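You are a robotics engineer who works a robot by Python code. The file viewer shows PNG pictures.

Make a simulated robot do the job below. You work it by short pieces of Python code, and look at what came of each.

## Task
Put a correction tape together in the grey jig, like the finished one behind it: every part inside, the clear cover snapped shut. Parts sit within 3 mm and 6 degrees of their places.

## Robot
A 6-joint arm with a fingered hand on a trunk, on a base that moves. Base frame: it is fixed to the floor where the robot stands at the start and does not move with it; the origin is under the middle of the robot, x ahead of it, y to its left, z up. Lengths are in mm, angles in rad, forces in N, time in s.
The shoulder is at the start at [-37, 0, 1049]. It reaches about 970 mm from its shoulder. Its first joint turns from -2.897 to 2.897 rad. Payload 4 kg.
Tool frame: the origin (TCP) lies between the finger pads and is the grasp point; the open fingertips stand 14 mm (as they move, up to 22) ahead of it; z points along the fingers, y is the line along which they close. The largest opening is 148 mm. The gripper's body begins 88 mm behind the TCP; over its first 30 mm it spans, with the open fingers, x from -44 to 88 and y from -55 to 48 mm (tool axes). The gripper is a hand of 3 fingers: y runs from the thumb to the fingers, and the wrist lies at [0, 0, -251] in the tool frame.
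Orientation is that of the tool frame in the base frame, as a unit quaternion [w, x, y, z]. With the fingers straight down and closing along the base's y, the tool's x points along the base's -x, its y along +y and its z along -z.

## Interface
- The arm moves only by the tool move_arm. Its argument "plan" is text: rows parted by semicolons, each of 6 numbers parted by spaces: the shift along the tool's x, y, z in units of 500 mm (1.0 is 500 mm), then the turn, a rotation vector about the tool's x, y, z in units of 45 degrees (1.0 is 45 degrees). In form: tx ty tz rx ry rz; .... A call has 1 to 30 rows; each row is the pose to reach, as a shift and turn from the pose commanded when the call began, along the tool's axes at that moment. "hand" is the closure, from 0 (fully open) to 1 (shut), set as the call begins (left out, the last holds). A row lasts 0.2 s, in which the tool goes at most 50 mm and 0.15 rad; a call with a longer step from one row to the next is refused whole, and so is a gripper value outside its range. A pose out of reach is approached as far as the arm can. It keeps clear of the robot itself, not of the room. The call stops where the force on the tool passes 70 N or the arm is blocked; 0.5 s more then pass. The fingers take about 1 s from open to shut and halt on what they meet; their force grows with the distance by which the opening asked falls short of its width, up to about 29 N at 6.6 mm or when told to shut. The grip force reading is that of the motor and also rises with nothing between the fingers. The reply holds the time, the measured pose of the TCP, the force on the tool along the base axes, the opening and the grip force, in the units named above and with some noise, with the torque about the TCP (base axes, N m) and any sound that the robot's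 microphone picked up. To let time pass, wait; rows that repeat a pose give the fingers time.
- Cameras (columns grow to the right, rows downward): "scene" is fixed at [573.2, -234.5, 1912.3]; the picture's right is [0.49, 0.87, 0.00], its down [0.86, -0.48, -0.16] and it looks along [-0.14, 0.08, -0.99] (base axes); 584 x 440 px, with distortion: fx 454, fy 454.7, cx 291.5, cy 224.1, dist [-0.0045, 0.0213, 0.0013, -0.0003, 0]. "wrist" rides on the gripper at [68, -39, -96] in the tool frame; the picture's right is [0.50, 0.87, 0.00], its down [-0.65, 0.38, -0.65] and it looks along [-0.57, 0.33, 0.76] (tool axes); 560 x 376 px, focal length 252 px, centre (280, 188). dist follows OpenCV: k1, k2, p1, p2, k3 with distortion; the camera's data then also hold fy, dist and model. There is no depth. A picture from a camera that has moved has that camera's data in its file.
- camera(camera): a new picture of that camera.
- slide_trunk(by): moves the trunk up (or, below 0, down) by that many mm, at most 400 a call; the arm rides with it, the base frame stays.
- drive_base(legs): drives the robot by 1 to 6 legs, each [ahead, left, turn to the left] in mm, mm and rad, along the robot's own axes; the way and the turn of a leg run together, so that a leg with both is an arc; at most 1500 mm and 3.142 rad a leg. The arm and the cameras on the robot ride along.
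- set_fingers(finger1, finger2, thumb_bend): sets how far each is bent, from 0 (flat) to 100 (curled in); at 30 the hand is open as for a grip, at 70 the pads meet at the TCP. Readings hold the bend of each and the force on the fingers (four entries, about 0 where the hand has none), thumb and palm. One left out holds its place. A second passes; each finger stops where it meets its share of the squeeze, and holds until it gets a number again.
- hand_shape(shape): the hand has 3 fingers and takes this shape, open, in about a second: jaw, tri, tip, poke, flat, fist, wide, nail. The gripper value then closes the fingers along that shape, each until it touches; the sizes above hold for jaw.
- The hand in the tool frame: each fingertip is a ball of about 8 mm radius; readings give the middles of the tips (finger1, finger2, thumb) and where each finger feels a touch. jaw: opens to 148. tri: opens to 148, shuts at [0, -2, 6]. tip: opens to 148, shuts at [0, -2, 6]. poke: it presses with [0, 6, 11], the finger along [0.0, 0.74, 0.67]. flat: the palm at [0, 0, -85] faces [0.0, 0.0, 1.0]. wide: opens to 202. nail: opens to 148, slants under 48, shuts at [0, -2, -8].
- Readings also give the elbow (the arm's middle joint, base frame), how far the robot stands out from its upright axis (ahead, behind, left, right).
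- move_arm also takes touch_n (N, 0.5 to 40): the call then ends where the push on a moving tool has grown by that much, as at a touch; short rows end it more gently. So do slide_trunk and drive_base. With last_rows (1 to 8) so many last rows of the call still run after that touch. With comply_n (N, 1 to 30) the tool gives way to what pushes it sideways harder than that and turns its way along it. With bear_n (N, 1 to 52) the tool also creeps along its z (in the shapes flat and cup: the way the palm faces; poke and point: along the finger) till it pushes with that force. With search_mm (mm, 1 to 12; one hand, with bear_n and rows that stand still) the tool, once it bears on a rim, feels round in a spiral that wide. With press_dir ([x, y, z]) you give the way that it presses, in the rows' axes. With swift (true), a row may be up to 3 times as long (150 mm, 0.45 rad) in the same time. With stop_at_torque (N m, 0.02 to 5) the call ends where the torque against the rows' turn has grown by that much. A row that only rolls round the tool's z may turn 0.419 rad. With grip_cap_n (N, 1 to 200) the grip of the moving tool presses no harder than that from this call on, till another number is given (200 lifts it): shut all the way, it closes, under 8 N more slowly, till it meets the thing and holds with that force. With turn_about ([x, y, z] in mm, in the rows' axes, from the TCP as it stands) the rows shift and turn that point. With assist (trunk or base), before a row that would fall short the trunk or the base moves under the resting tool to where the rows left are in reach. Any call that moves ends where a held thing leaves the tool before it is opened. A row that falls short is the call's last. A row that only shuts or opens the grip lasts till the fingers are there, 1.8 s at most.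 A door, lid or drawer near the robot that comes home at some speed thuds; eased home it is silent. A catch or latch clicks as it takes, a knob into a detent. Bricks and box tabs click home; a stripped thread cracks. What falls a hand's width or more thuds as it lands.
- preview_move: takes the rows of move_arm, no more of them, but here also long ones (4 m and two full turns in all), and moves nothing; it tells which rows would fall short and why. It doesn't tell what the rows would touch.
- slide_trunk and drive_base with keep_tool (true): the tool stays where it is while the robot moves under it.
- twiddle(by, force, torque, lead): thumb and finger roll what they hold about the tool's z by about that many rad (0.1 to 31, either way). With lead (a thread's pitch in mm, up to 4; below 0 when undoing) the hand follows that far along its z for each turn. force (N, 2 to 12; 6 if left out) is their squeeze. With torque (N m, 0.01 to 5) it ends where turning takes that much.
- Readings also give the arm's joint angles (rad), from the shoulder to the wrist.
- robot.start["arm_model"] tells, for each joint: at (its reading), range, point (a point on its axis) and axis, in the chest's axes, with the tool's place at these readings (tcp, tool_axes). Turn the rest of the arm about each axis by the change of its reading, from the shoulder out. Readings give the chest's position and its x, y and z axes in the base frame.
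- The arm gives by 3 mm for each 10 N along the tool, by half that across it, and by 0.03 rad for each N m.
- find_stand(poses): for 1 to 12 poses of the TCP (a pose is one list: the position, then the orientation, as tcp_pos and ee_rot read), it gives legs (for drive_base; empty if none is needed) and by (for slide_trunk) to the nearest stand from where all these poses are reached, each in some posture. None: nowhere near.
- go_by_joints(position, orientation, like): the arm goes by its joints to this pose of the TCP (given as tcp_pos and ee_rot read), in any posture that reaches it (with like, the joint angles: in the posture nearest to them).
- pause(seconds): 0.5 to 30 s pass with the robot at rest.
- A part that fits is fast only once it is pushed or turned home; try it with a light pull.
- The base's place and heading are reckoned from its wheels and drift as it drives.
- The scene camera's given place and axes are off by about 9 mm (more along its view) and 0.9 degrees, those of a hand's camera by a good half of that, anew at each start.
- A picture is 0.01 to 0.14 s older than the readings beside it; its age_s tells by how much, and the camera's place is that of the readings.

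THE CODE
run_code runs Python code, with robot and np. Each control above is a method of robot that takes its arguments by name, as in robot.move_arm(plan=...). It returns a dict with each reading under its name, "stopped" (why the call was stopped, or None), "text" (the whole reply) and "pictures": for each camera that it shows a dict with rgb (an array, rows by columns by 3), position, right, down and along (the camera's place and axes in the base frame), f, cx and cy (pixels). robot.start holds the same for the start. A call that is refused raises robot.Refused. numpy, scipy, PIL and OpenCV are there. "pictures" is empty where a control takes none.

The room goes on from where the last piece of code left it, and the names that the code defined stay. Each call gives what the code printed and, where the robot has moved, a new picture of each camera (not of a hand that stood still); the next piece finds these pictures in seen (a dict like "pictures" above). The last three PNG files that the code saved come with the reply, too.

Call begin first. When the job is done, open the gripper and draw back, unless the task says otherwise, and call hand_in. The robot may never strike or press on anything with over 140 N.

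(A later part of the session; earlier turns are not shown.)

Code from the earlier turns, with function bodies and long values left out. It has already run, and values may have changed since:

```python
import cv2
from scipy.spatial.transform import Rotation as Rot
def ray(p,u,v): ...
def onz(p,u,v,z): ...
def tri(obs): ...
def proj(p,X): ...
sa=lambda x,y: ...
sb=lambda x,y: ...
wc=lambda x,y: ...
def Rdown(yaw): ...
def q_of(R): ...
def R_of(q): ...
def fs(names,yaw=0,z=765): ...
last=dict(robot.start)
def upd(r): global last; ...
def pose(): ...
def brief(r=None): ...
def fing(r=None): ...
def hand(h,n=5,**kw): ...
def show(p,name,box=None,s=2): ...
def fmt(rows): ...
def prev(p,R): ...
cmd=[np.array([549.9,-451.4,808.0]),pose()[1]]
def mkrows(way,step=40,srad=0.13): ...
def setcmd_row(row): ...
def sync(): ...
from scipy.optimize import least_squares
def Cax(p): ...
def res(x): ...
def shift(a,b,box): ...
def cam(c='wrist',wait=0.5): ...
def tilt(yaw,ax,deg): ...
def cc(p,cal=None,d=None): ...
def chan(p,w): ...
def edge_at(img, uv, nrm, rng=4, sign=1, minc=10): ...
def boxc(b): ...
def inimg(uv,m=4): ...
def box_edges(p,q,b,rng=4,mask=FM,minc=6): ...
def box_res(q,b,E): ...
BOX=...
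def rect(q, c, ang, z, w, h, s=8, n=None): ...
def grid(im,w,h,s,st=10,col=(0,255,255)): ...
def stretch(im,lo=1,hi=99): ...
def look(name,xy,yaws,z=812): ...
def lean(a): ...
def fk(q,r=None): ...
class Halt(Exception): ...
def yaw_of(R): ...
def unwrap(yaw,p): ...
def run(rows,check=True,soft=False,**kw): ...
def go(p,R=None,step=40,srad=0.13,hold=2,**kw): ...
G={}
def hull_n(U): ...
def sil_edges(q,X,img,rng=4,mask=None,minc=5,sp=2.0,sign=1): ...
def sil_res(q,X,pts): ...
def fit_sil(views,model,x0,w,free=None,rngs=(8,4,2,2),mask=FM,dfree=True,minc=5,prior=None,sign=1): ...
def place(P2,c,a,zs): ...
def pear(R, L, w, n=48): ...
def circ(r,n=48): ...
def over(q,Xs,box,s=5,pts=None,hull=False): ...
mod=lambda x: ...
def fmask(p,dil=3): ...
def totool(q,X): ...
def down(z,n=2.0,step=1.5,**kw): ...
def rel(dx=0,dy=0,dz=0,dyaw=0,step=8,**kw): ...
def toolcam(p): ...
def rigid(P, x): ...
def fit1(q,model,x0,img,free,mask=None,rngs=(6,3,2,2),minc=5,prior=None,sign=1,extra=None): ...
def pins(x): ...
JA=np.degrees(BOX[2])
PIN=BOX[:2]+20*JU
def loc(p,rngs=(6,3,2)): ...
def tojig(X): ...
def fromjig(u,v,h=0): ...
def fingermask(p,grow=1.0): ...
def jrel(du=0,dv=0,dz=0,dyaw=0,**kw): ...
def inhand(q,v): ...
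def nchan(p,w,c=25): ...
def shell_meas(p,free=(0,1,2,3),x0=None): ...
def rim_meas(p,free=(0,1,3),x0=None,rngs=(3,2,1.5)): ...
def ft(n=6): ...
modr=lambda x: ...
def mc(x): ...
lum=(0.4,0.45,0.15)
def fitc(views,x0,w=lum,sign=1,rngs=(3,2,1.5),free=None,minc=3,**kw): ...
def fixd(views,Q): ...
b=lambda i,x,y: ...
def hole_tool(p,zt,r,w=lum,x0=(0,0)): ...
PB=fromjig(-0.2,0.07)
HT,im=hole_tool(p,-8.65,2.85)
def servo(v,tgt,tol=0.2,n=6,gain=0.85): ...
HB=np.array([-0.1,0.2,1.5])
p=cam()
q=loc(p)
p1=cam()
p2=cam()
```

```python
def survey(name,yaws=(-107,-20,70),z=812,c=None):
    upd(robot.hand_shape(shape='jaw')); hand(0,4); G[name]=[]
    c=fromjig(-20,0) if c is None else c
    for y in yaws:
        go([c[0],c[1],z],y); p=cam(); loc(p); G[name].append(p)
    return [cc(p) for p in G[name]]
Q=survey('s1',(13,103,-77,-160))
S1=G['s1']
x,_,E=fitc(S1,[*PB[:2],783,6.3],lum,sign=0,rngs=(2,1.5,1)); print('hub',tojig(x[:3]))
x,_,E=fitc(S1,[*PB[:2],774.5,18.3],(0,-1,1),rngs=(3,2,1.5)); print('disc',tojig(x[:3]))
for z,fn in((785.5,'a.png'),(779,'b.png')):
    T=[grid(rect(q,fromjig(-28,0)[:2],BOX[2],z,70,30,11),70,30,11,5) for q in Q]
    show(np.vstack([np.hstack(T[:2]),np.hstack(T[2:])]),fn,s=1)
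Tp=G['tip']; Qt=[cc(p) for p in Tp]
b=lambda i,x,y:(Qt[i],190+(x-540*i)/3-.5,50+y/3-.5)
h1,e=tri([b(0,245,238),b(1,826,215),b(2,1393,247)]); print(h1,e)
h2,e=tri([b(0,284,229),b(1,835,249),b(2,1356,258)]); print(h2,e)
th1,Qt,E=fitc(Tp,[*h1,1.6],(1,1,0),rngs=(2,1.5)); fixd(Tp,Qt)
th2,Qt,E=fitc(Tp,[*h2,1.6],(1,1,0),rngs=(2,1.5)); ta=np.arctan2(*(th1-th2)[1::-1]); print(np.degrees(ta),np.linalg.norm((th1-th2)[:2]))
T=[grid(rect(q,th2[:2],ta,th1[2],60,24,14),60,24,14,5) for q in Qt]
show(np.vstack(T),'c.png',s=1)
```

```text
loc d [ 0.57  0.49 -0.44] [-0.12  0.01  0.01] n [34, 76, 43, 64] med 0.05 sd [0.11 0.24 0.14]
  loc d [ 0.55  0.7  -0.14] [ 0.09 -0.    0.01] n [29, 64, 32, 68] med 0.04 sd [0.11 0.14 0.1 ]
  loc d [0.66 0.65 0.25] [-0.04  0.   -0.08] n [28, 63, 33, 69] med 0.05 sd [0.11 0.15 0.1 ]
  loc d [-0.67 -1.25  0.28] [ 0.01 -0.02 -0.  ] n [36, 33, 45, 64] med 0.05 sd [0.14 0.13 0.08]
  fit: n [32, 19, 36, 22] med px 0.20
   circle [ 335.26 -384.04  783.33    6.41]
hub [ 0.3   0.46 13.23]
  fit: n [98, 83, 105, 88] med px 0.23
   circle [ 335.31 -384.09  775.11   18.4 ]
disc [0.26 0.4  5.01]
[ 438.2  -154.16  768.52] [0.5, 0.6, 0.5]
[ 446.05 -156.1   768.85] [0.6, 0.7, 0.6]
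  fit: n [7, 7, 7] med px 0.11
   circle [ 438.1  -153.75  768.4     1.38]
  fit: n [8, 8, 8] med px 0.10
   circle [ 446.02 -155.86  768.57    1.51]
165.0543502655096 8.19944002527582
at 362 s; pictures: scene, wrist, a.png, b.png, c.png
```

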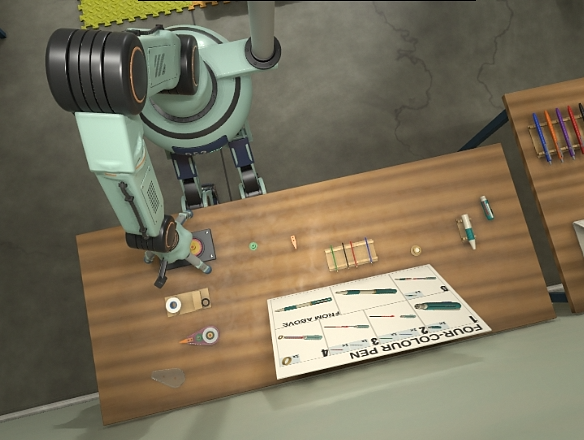

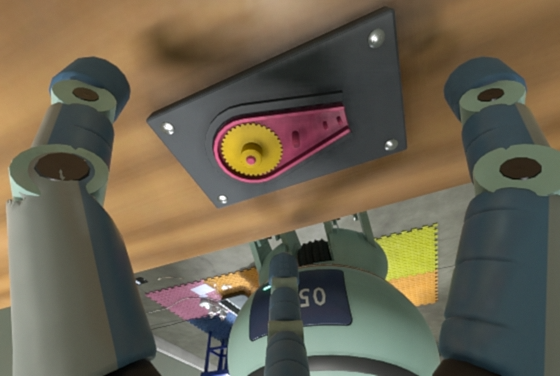

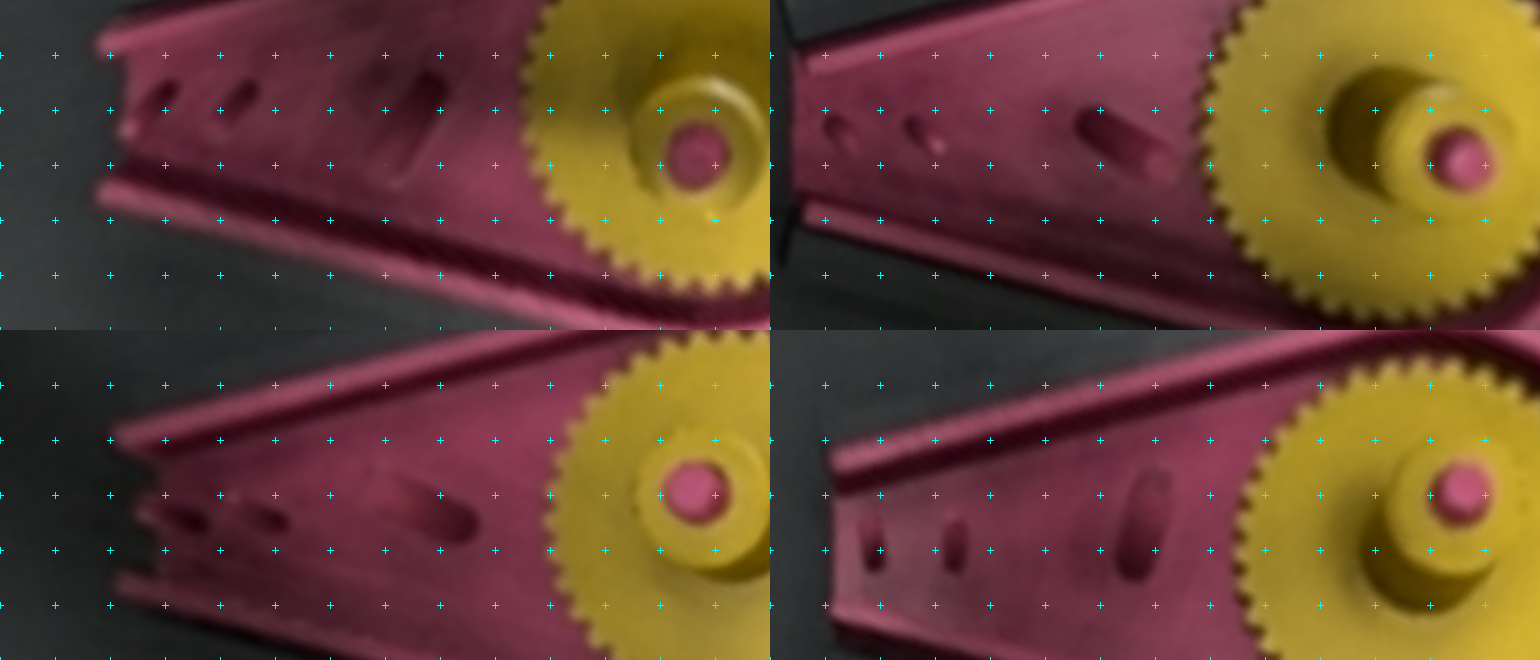

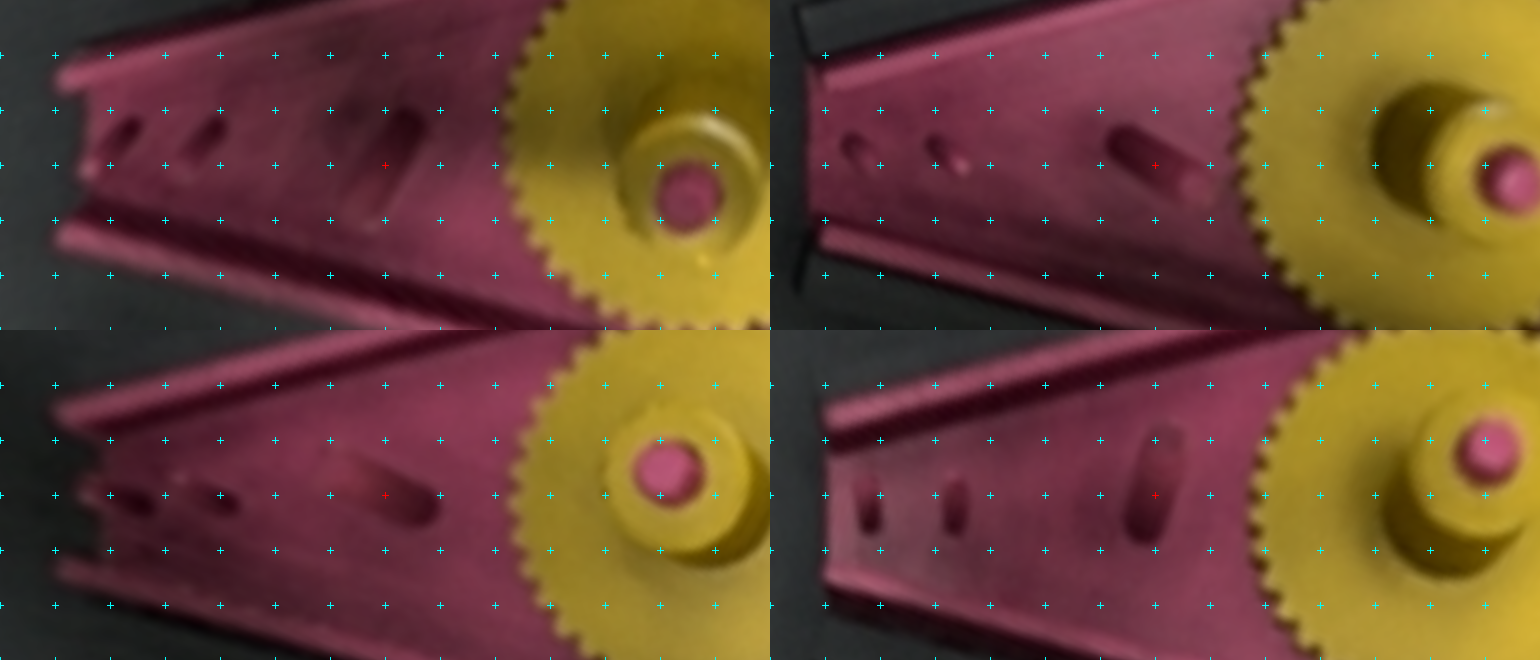

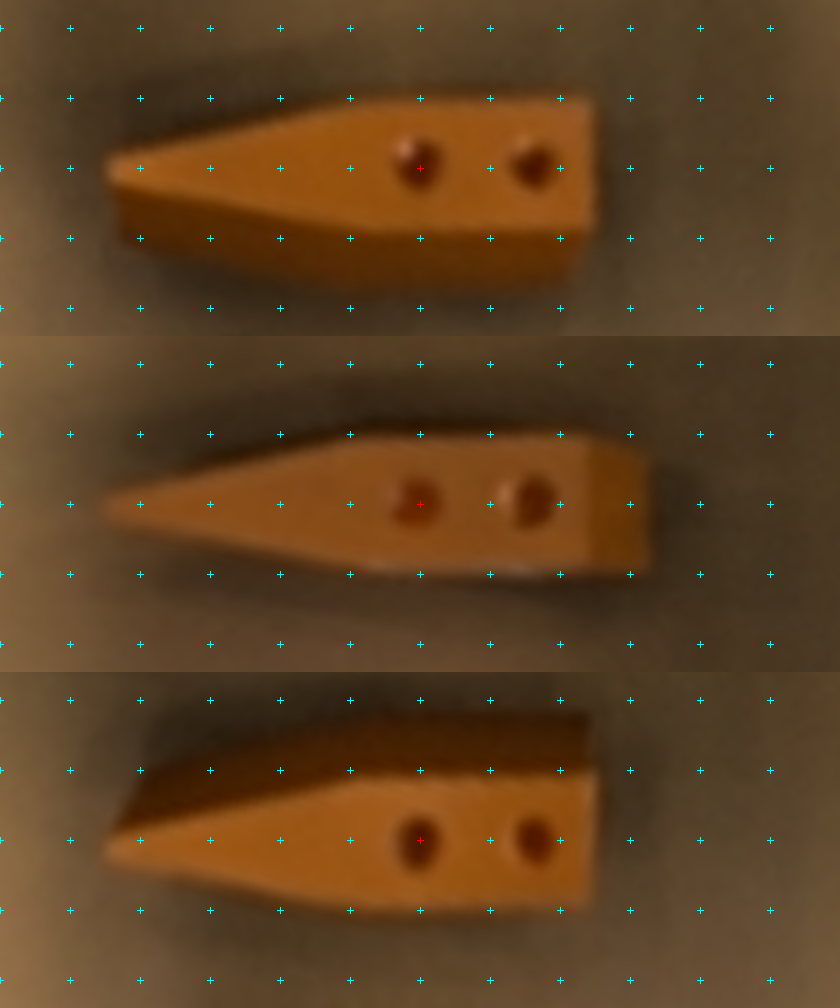

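```python
tu=np.array([np.cos(ta),np.sin(ta)]); ty=np.degrees(ta)-90-3.0
TR=Rdown(ty); txy=th2[:2]-2.5*tu+4.3*TR[:2,1]; print(txy,ty)
go([340,-400,830],-60); go([*txy,830],ty)
upd(robot.hand_shape(shape='nail')); hand(0.78,6); fing()
go([*txy,776],ty,step=8); p=cam(); q=cc(p)
TIP2=np.array([[12.4,4.85],[-4.5,4.85],[-22.6,0.7],[-22.6,-0.7],[-4.5,-4.85],[12.4,-4.85]])
def tipm(x): return [rigid(np.c_[circ(1.45,24)+[a,0],np.zeros(24)],x) for a in(0,8)]
xt,E=fit1(q,tipm,[*th2[:2],768.5,ta,0,0],chan(p,(1,1,0)),[0,1,3],rngs=(3,2,1.5),minc=2); print(xt,np.degrees(xt[3]),totool(q,xt[:3]))
show(over(q,tipm(xt)+[rigid(np.c_[TIP2,np.zeros(6)],xt)],(200,110,380,240),7,E),'a.png',s=1)
```

```text
[ 449.76 -152.42] 72.05435026550961
nail w 33.7 bend [66.0, 66.0, 55.0] tips [[20.2, 12.0, -7.9], [-20.6, 11.8, -7.7], [-0.2, -23.6, -8.4]] ff [0.0, 0.0, 0.1, 0.0, 0.0, 0.1] []
  fit1: n [10, 12] med px 0.20 sd [0.105, 0.138, 0.021]
[ 445.5  -155.85  768.5     2.89    0.      0.  ] 165.49838150491948 [[-0.38 -3.63  7.57]]
at 377 s; pictures: scene, wrist, a.png
```

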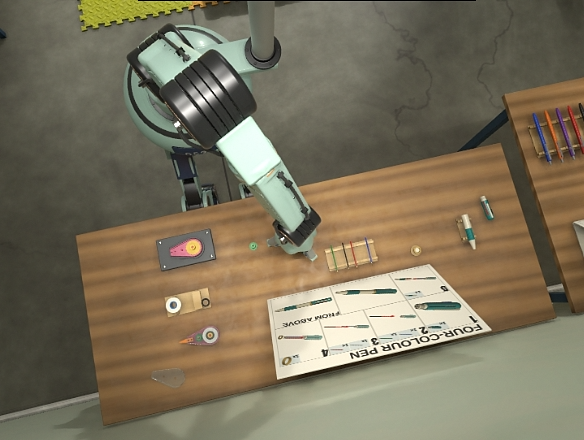

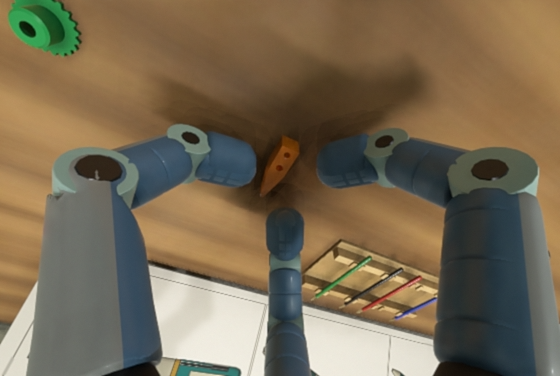

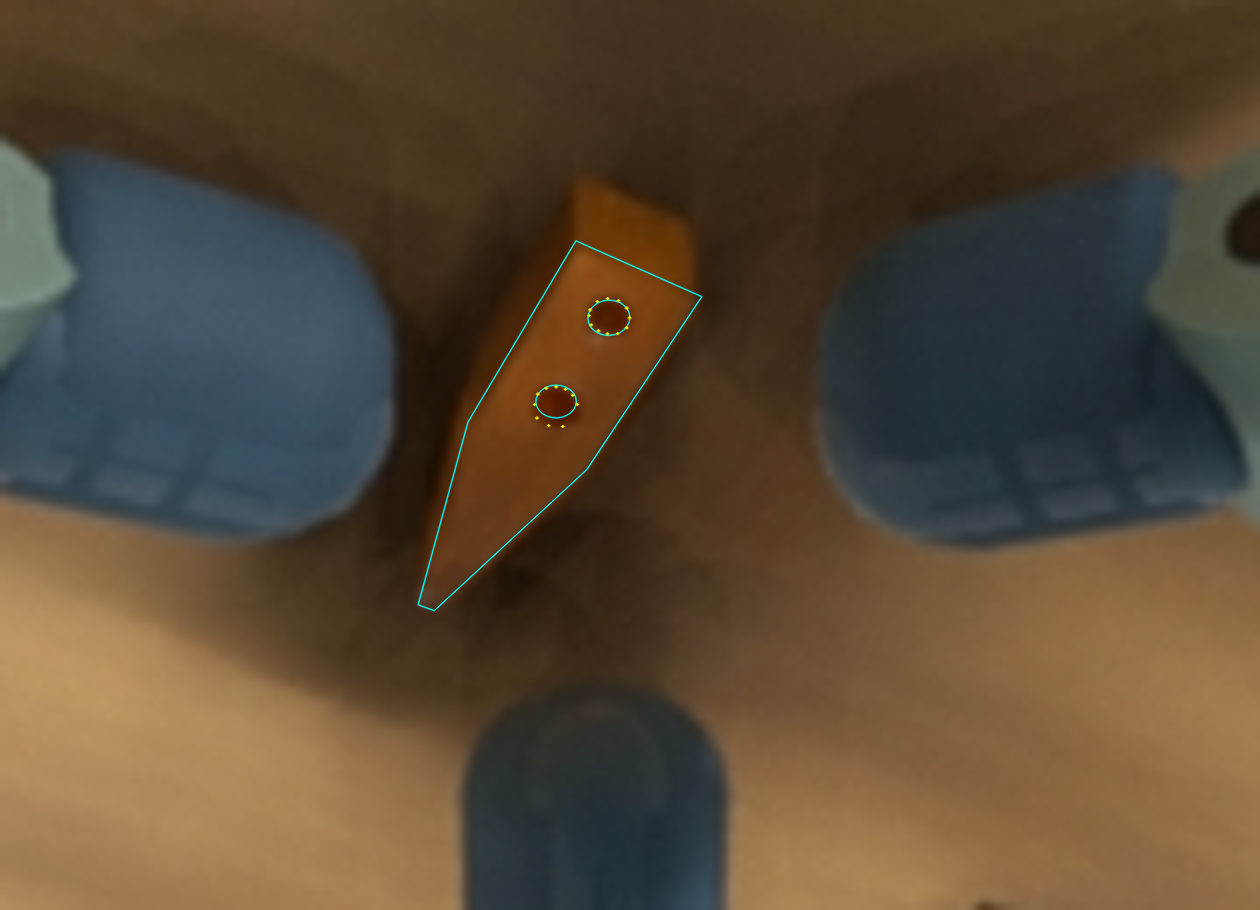

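```python
print(q['T']-cmd[0],last['tcp_pos'],cmd[0],np.degrees(Rot.from_matrix(q['Rt']@cmd[1].T).as_rotvec()))
def rebase(q=None):
    q=q or cc(cam()); cmd[0]=q['T'].copy()
def trel(dx,dy,dz=0,**kw):
    d=cmd[1]@np.array([dx,dy,0]); return rel(d[0],d[1],dz,**kw)
rebase(q); a=totool(q,xt[:3])[0]; trel(a[0]-2.5,a[1]+4.4,-4,step=3)
p=cam(); q=cc(p); xt,E=fit1(q,tipm,xt,chan(p,(1,1,0)),[0,1,3],rngs=(3,2,1.5),minc=2); print(xt,np.degrees(xt[3]),totool(q,xt[:3]))
rel(dz=-7,step=2)
r=down(755,2.0,0.5); fing(); p0_=cam(); print(cc(p0_)['T'],last['mean force'])
show(p0_,'a.png',(200,110,380,260),6)
```

```text
[-3.53  0.14  0.07] [446.2, -152.4, 775.7] [ 449.76 -152.42  776.  ] [ 0.06 -0.17  0.14]
  fit1: n [12, 13] med px 0.15 sd [0.083, 0.118, 0.019]
[ 445.67 -155.92  768.5     2.89    0.      0.  ] 165.59953086990515 [[ 3.46 -4.68  4.24]]
down: [451.7, -151.8, 759.9] [0.4, 0.1, 1.2] stopped in row 15: the force on the tool changed by as much as was asked; the commanded pose now lies on the row's line, as far along as the tool got
nail w 34.0 bend [66.0, 66.0, 55.0] tips [[20.2, 12.0, -7.9], [-20.6, 11.8, -7.7], [-0.2, -23.6, -8.4]] ff [0.0, 0.1, 0.1, 0.1, 0.5, 0.1] [('touch', [None, None, [0.1, -24.3, -0.1]])]
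[ 450.93 -151.91  759.27] [-0.1, 0.2, 0.36]
at 383 s; pictures: scene, wrist, a.png
```

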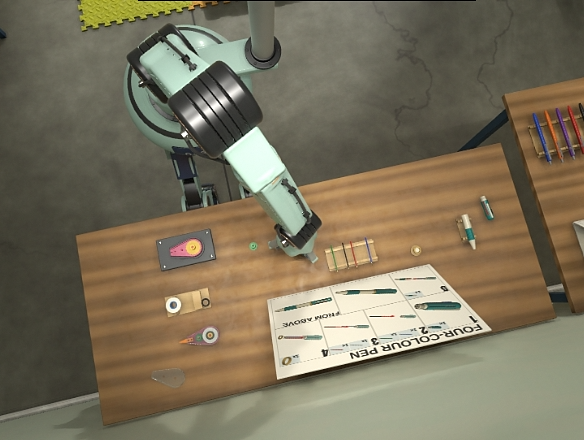

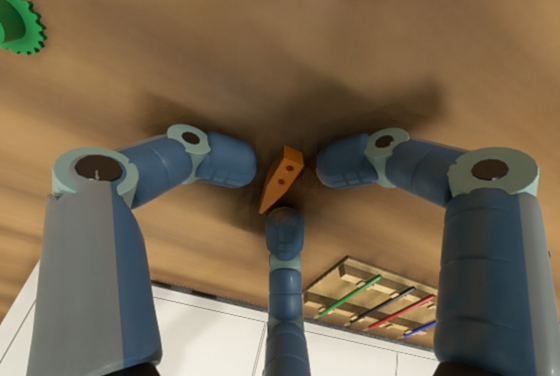

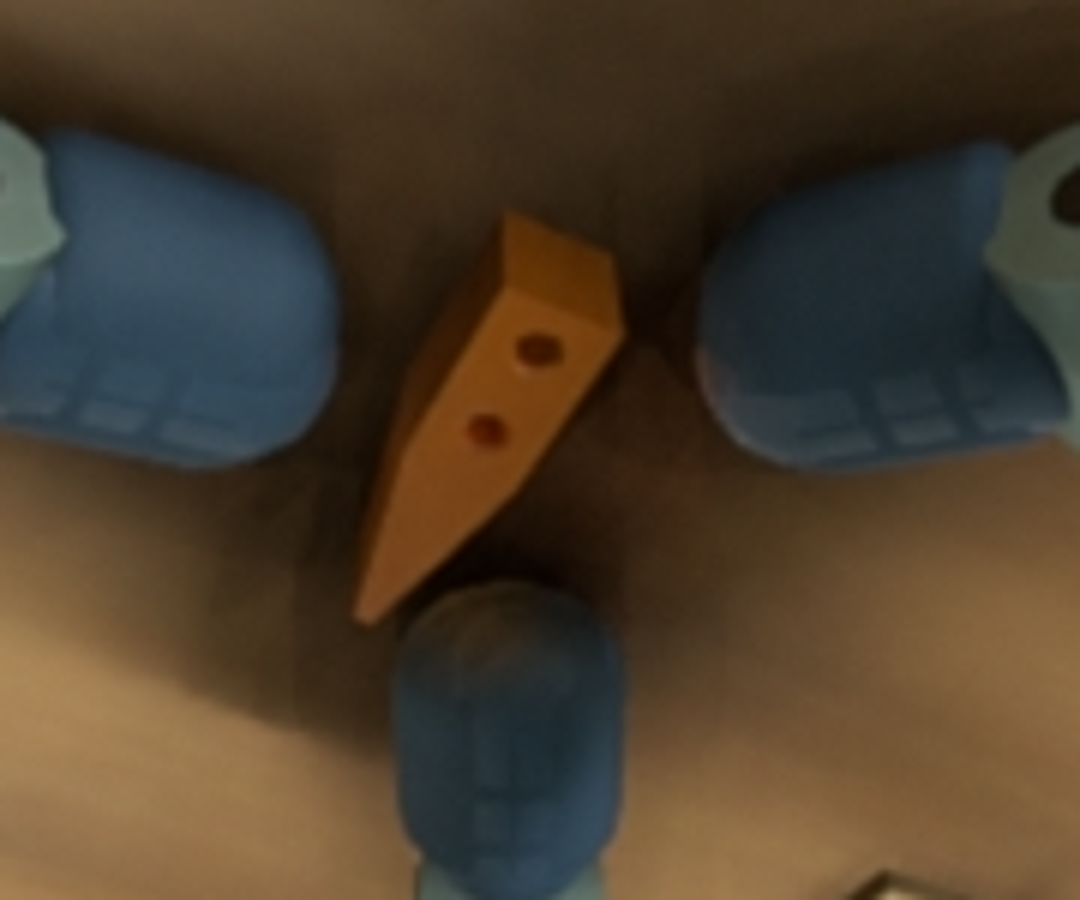

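```python
rel(dz=-0.5)
r=hand(1.0,9,grip_cap_n=5); fing(); print(r['mean force'],r['tcp_pos']); p1=cam()
try: rel(dz=8,step=2)
except Halt as e: print(str(e)[-200:])
fing(); p=cam()
show(np.hstack([a['rgb'][120:250,220:350] for a in(p1,p)]),'a.png',s=6)
```

```text
nail w 10.4 bend [74.0, 74.0, 60.0] tips [[7.8, 6.3, -8.9], [-9.0, 6.1, -8.7], [0.1, -15.1, -8.7]] ff [3.5, 2.5, 0.1, 0.0, 6.4, 0.0] [('touch', [[7.1, -0.2, -6.5], [-6.9, -0.5, -5.3], [1.8, -9.2, -7.5]])]
[-0.25, -0.12, 0.86] [451.6, -151.8, 759.5]
nail w 10.2 bend [73.0, 73.0, 60.0] tips [[9.3, 6.0, -8.9], [-9.0, 6.1, -8.7], [-0.2, -14.7, -8.5]] ff [4.0, 2.4, 0.0, 0.0, 6.3, 0.1] [('touch', [[7.1, -1.1, -5.1], [-7.7, -0.5, -7.3], [1.3, -9.1, -7.2]])]
at 389 s; pictures: scene, wrist, a.png
```

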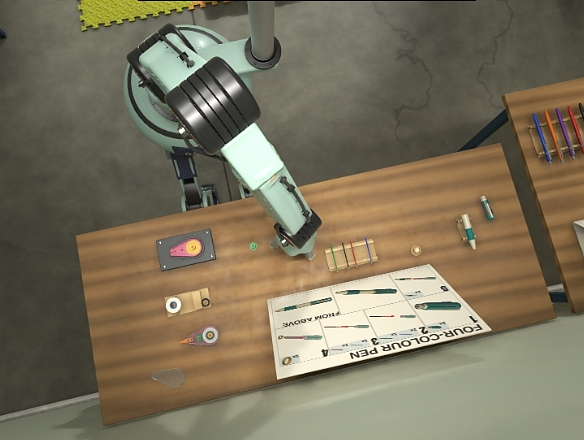

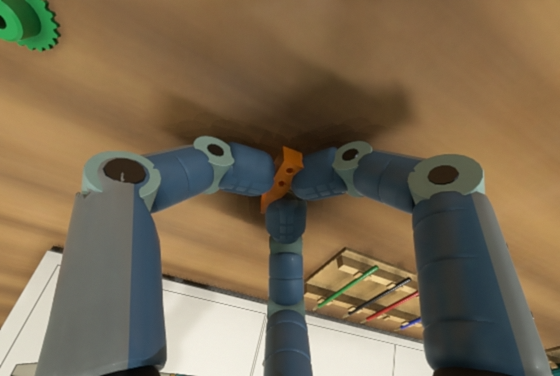

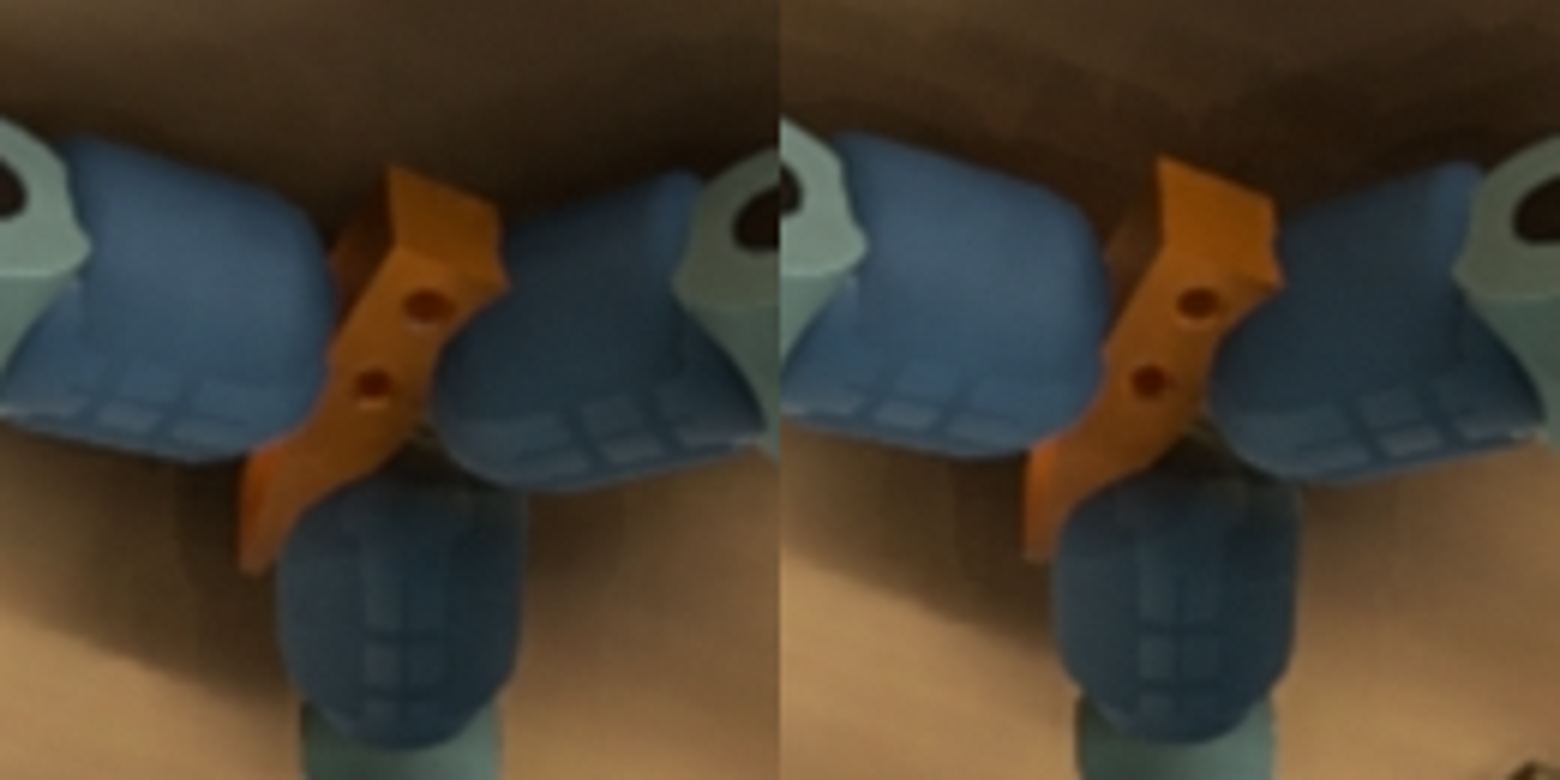

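```python
ptab=p1; plift=p
rel(dz=32,step=6)
g=fromjig(-54.2-3.8,0.3)[:2]+4.5*np.array([np.cos(np.radians(-17)),np.sin(np.radians(-17))])
go([400,-280,802],30,step=12,srad=0.08); go([g[0],g[1],802],JA-93,step=12,srad=0.08)
go([g[0],g[1],788],step=4); p=cam(); q=loc(p); fing(); print(q['T']-cmd[0])
show(np.hstack([a['rgb'][138:222,250:315] for a in(ptab,p)]),'a.png',s=12)
```

```text
loc d [ 0.21 -0.06 -0.7 ] [-0.05  0.01  0.01] n [45, 63] med 0.04 sd [0.24 0.68 0.1 ]
nail w 10.2 bend [73.0, 73.0, 60.0] tips [[9.3, 6.0, -8.9], [-9.2, 5.2, -8.2], [-0.2, -14.7, -8.5]] ff [3.9, 2.3, 0.1, 0.0, 6.2, 0.1] [('touch', [[6.7, -0.5, -4.8], [-7.6, -1.6, -7.1], [0.9, -8.8, -6.7]])]
[ 2.32 -0.59  0.13]
at 398 s; pictures: scene, wrist, a.png
```

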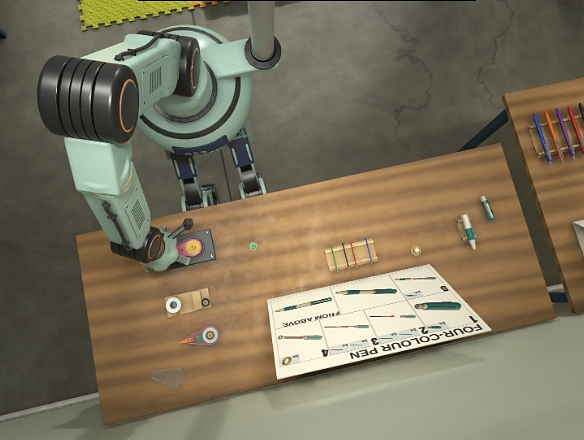

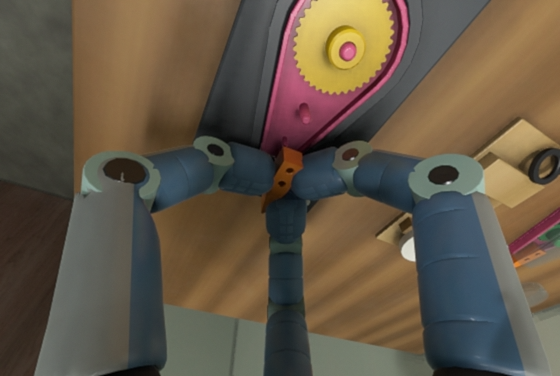

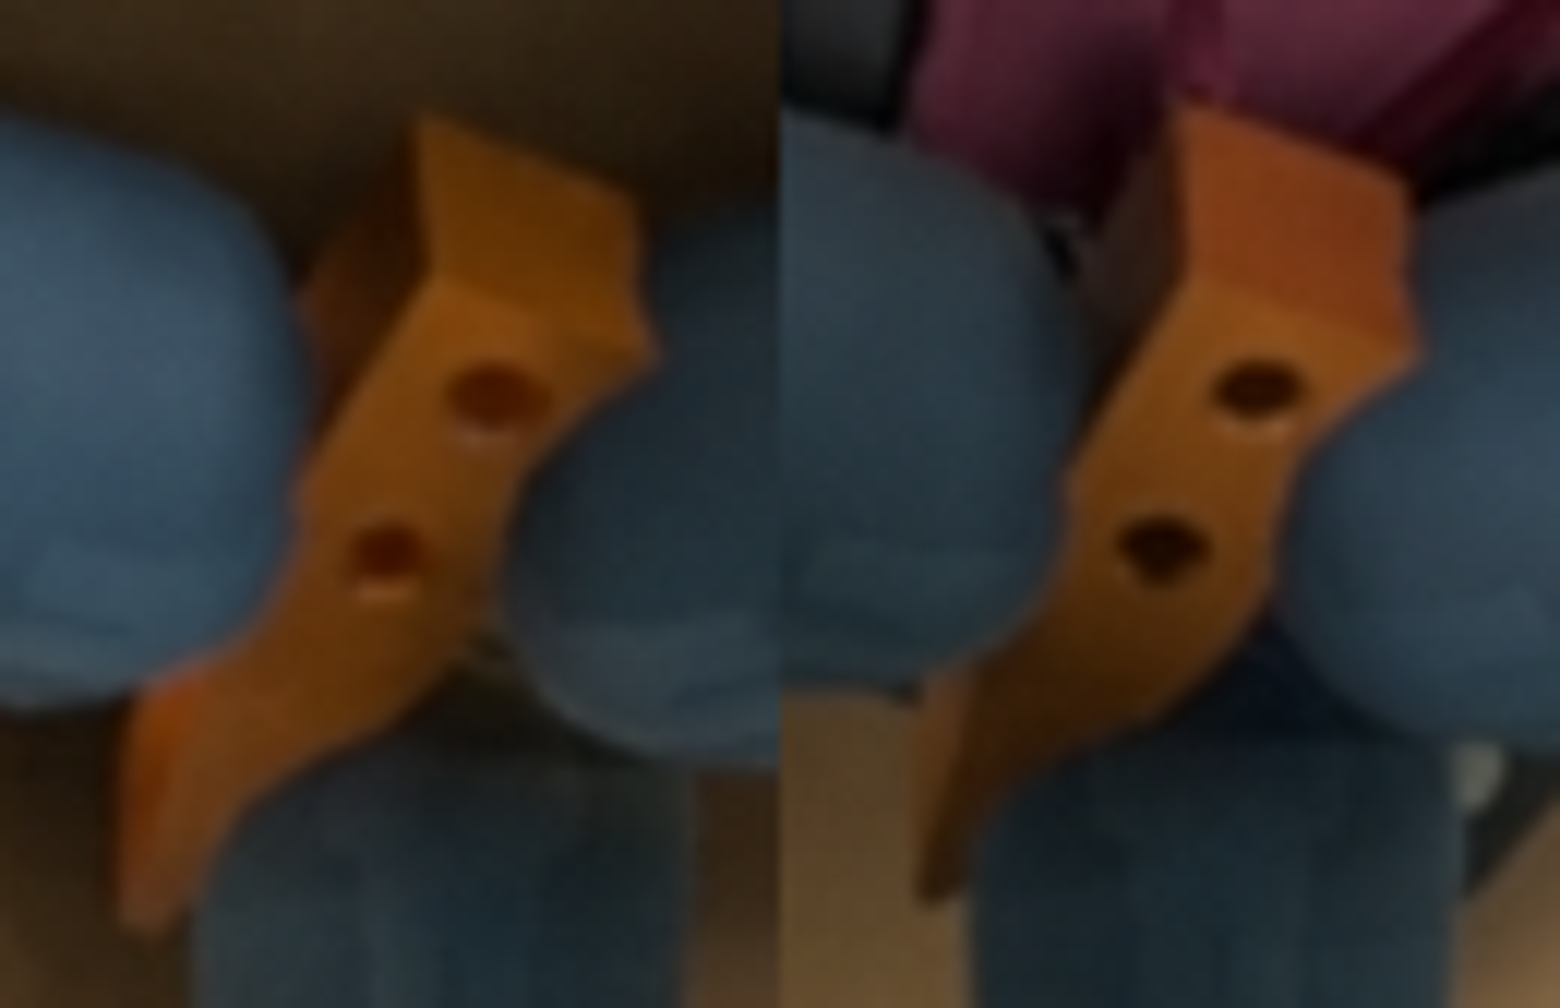

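```python
TP=np.array([[12.4,4.85,-8.8],[12.4,-4.85,-8.8],[12.4,4.85,0],[12.4,-4.85,0],[8,0,0],[0,0,0],[-22.6,0,0]])
def pnp(p,uv,P,x0,zprior,sz=0.3,free=range(6),w=None):
    q=toolcam(p); x=np.array(x0,float); free=list(free)
    def f(y):
        xx=x.copy(); xx[free]=y; return np.r_[((proj(q,rigid(P,xx))-uv)/0.4).ravel(),(xx[2]-zprior)/sz]
    s=least_squares(f,x[free]); x[free]=s.x; print('  pnp',x[:3],np.degrees(x[3:]),'res',(s.fun[:-1]*.4).round(1).tolist()); return x
cv=lambda L:np.array(L)/12+[250-.5,138-.5]
uvA=cv([(415,112),(632,200),(432,278),(660,355),(495,400),(387,555),(145,935)])
uvB=cv([(393,97),(628,182),(412,275),(644,352),(478,392),(382,548),(155,905)])
xA=pnp(ptab,uvA,TP,[3,4,9,0,0,0],9.0); xA0=pnp(ptab,uvA,TP,[3,4,9,0,0,0],9.0,free=range(4))
xB=pnp(p,uvB,TP,[3,4,9,0,0,0],8.8)
xB2=pnp(p,uvB-(uvA-proj(toolcam(ptab),rigid(TP,xA0))),TP,[3,4,9,0,0,0],8.8)
```

```text
pnp [2.68 3.87 9.03] [ 3.94  5.52 -0.06] res [-1.0, 0.7, 0.2, 0.4, -0.2, -0.8, 1.0, -0.1, -0.2, 0.2, 0.3, 0.1, -0.1, -0.5]
  pnp [2.61 3.97 8.96] [4.75 0.   0.  ] res [-0.1, 0.6, 1.3, 1.3, -1.1, -1.7, 0.5, 0.1, -0.7, -0.1, 0.0, 0.0, 0.2, -0.2]
  pnp [2.91 4.38 8.91] [ 6.03  5.58 -3.31] res [-0.4, 0.9, -0.1, 0.5, -0.5, -0.6, 1.1, -0.4, -0.1, 0.3, -0.0, -0.3, -0.1, -0.4]
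  pnp [2.86 4.49 8.88] [ 6.69  0.48 -3.49] res [0.6, 0.2, -0.3, -0.0, -0.2, 0.2, 0.1, -0.3, 0.1, 0.2, -0.3, -0.4, 0.1, 0.1]
at 398 s; pictures: none, as the robot has not moved
```

```python
xr,_,E=fit_sil(S1,modr,[*PIN,BOX[2],22.69,58.13,7.99,778.35],(-1,0,0),rngs=(2,1.5)); print(tojig(np.r_[xr[:2],xr[6]]),np.degrees(xr[2]-BOX[2]),xr)
# pegs: dark shafts, from hand-picked axis lines in the flattened views at z=779
def unrect(x,y,i,z): return fromjig(-28+(x-770*(i%2))/11-35,15-(y-330*(i//2))/11,z-BOX[5])
QS=[cc(v) for v in S1]
for nm,L in dict(front=[(131,127),(853,145),(143,503),(869,520)],rear=[(215,129),(938,146),(229,503),(955,520)],pin=[(409,126),(1123,141),(423,510),(1141,527)]).items():
    X,e=tri([(QS[i],*proj(QS[i],unrect(*L[i],i,779))[0]) for i in range(4)]); print(nm,'foot',tojig(X),e)
def loc2(p,extras,rngs=(4,2,1.5)):
    d=np.zeros(6); m=fingermask(p)|fmask(p,3)
    pk=cv2.dilate((chan(p,(0,1,-1))<-15).astype(np.uint8)*(chan(p,(1,-1,0))>30).astype(np.uint8),np.ones((9,9),np.uint8))
    for rng in rngs:
        q=cc(p,None,d); E=box_edges(p,q,BOX,rng,m|pk,4); E2=[sil_edges(q,X,chan(p,w),rng,m,5) for X,w in extras]
        def f(d):
            q=cc(p,None,d); return np.concatenate([box_res(q,BOX,E)/0.3]+[sil_res(q,X,e)/0.5 for (X,w),e in zip(extras,E2)]+[d[:3]/0.7,d[3:]/0.0008])
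        s=least_squares(f,d,loss='cauchy',x_scale='jac'); d=s.x
    p['d']=d; sd=np.sqrt(np.diag(np.linalg.inv(s.jac.T@s.jac)))
    print('  loc2 d',d[:3],'n',[len(e[2]) for e in E],[len(e) for e in E2],'med %.2f'%(np.median(np.abs(s.fun))*.3),'sd',sd[:3])
    return cc(p)
EX=[(modr(xr),(-1,0,0)),(mc([335.31,-384.09,775.11,18.4]),(0,-1,1))]
q=loc2(p,EX); print(q['T']-cmd[0])
```

```text
fit: n [163, 153, 165, 171] med px 0.09
[-0.1   0.26  8.39] -0.128239630307646 [ 335.33 -384.48    1.27   22.66   57.81    8.05  778.49]
front foot [-54.11   0.55   3.5 ] [0.2, 0.2, 0.1, 0.2]
rear foot [-46.01   0.49   3.59] [0.1, 0.2, 0.2, 0.2]
pin foot [-28.12   0.34   2.5 ] [0.3, 0.2, 0.1, 0.3]
  loc2 d [ 0.77 -0.1  -0.27] n [45, 62] [171, 98] med 0.16 sd [0.18 0.1  0.09]
[ 2.44 -0.55  0.43]
at 398 s; pictures: none, as the robot has not moved
```

```python
Ff=np.diag([1,-1,-1.])
Rp=(Rot.from_rotvec([xB2[4],xB2[5],0])*Rot.from_rotvec([0,0,xB2[3]])).as_matrix()
Rt=Rot.from_rotvec([0,0,BOX[2]-0.003]).as_matrix()@Rp.T@Ff
HF=Ff@rigid(np.array([[0,0,-8.8]]),xB2)[0]; HR=Ff@rigid(np.array([[8,0,-8.8]]),xB2)[0]; HM=(HF+HR)/2; print(HF,HR)
rebase(q); tgt=fromjig(-50.07,0.48,782-BOX[5])
go(tgt-Rt@HM,Rt,step=3,srad=0.03)
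def chk():
    p=cam(); q=loc2(p,EX); print('   holes',inhand(q,HF),inhand(q,HR),'F',last['mean force']); return p,q
p,q=chk()
show(np.hstack([a['rgb'][120:222,250:315] for a in(plift,p)]),'a.png',s=10)
```

```text
[ 3.39 -4.56 -0.09] [11.33 -5.49 -0.59]
  loc2 d [ 0.29 -0.33 -0.04] n [45, 62, 3] [164, 100] med 0.15 sd [0.15 0.09 0.08]
   holes [-53.51   0.67  11.69] [-45.51   0.67  11.68] F [-0.03, -0.06, -0.29]
at 400 s; pictures: scene, wrist, a.png
```

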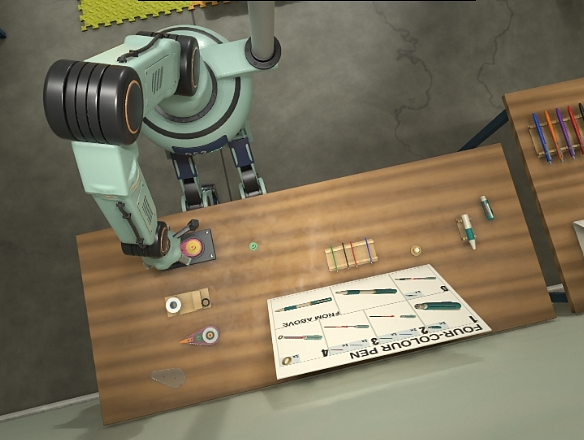

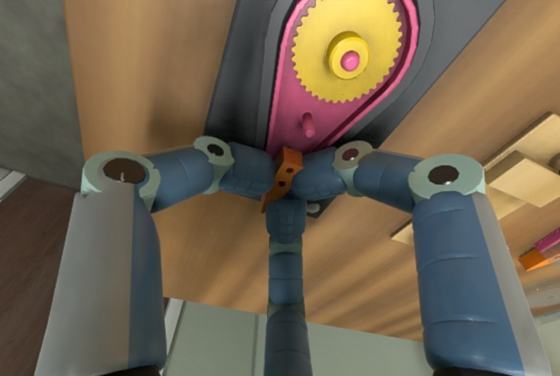

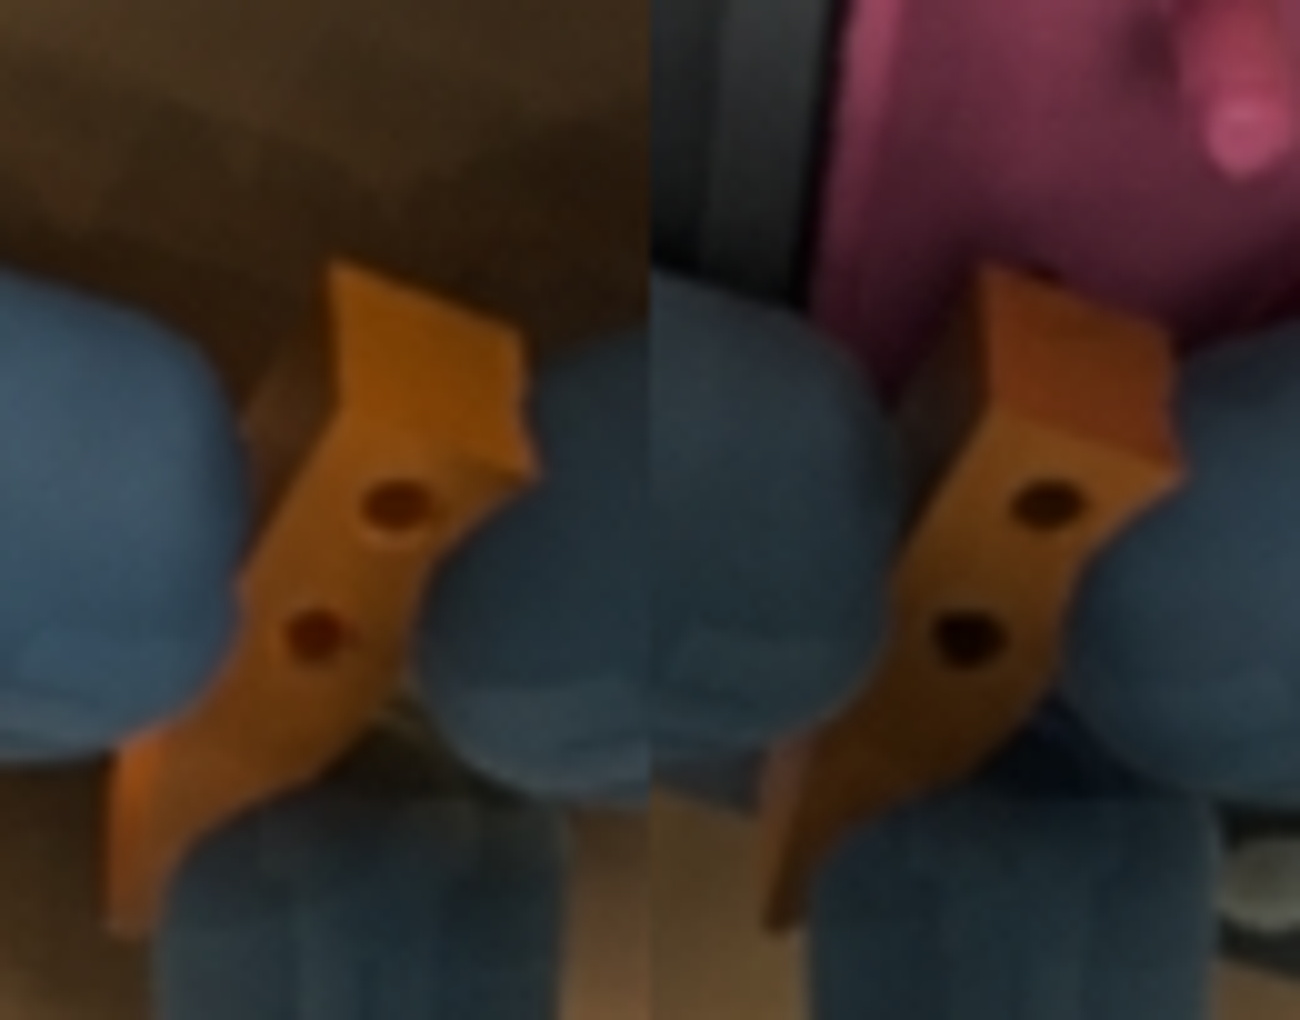

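```python
jrel(-0.3,-0.1,-1.0); p,q=chk()
e=np.array([-50.07,0.48])-inhand(q,HM)[:2]
if np.linalg.norm(e)>0.3: jrel(*(0.5*e),-0.3); p,q=chk()
```

```text
loc2 d [0.38 0.18 0.46] n [44, 63, 5] [164, 101] med 0.16 sd [0.15 0.09 0.08]
   holes [-53.48   0.7   10.63] [-45.48   0.69  10.63] F [0.08, 0.05, -0.2]
  loc2 d [0.35 0.19 0.38] n [44, 63, 5] [165, 103] med 0.16 sd [0.14 0.09 0.08]
   holes [-53.47   0.69  10.61] [-45.47   0.69  10.61] F [0.03, 0.44, 0.26]
at 403 s; pictures: scene, wrist
```

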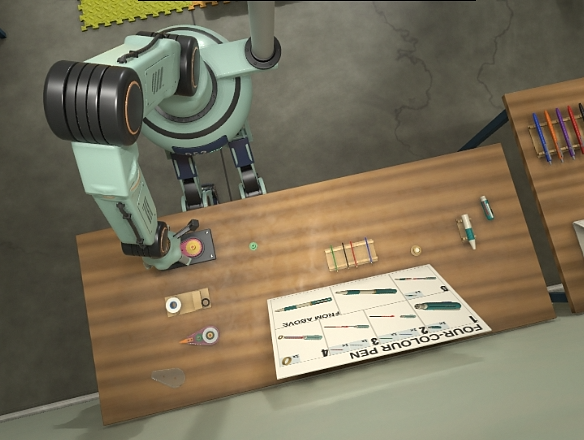

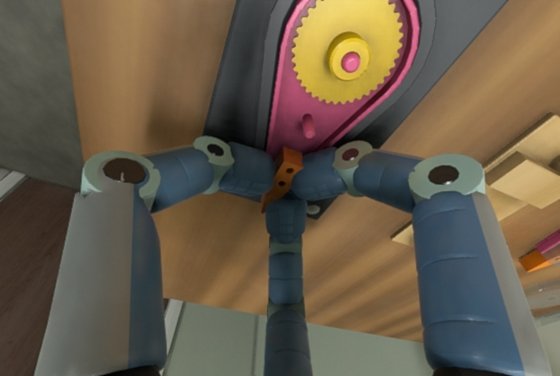

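```python
jrel(-0.1,0,-0.6); p,q=chk()
z=cmd[0][2]
r=down(z-7,1.8,0.4); p,q=chk(); fing()
show(np.hstack([a['rgb'][120:222,250:315] for a in(plift,p)]),'a.png',s=10)
```

```text
loc2 d [ 0.75 -0.27 -0.53] n [45, 63, 5] [166, 101] med 0.17 sd [0.14 0.1  0.08]
   holes [-54.37   0.87  10.11] [-46.37   0.87  10.12] F [0.45, -0.13, 1.43]
down: [323.9, -440.6, 779.2] [0.6, 0.4, -0.6] stopped in row 7: the force on the tool changed by as much as was asked; the commanded pose now lies on the row's line, as far along as the tool got
  loc2 d [ 0.42 -0.73 -0.18] n [45, 63, 9] [166, 95] med 0.16 sd [0.13 0.14 0.1 ]
   holes [-54.37   0.03   8.62] [-46.37   0.03   8.61] F [0.68, 0.24, -0.28]
nail w 10.7 bend [73.0, 74.0, 60.0] tips [[9.3, 6.0, -8.9], [-8.7, 4.5, -9.1], [0.3, -14.6, -8.7]] ff [3.5, 2.6, 0.0, 0.0, 5.6, 0.0] [('touch', [[8.1, -0.5, -5.3], [-7.8, -0.2, -6.5], [0.2, -8.9, -8.0]])]
at 407 s; pictures: scene, wrist, a.png
```

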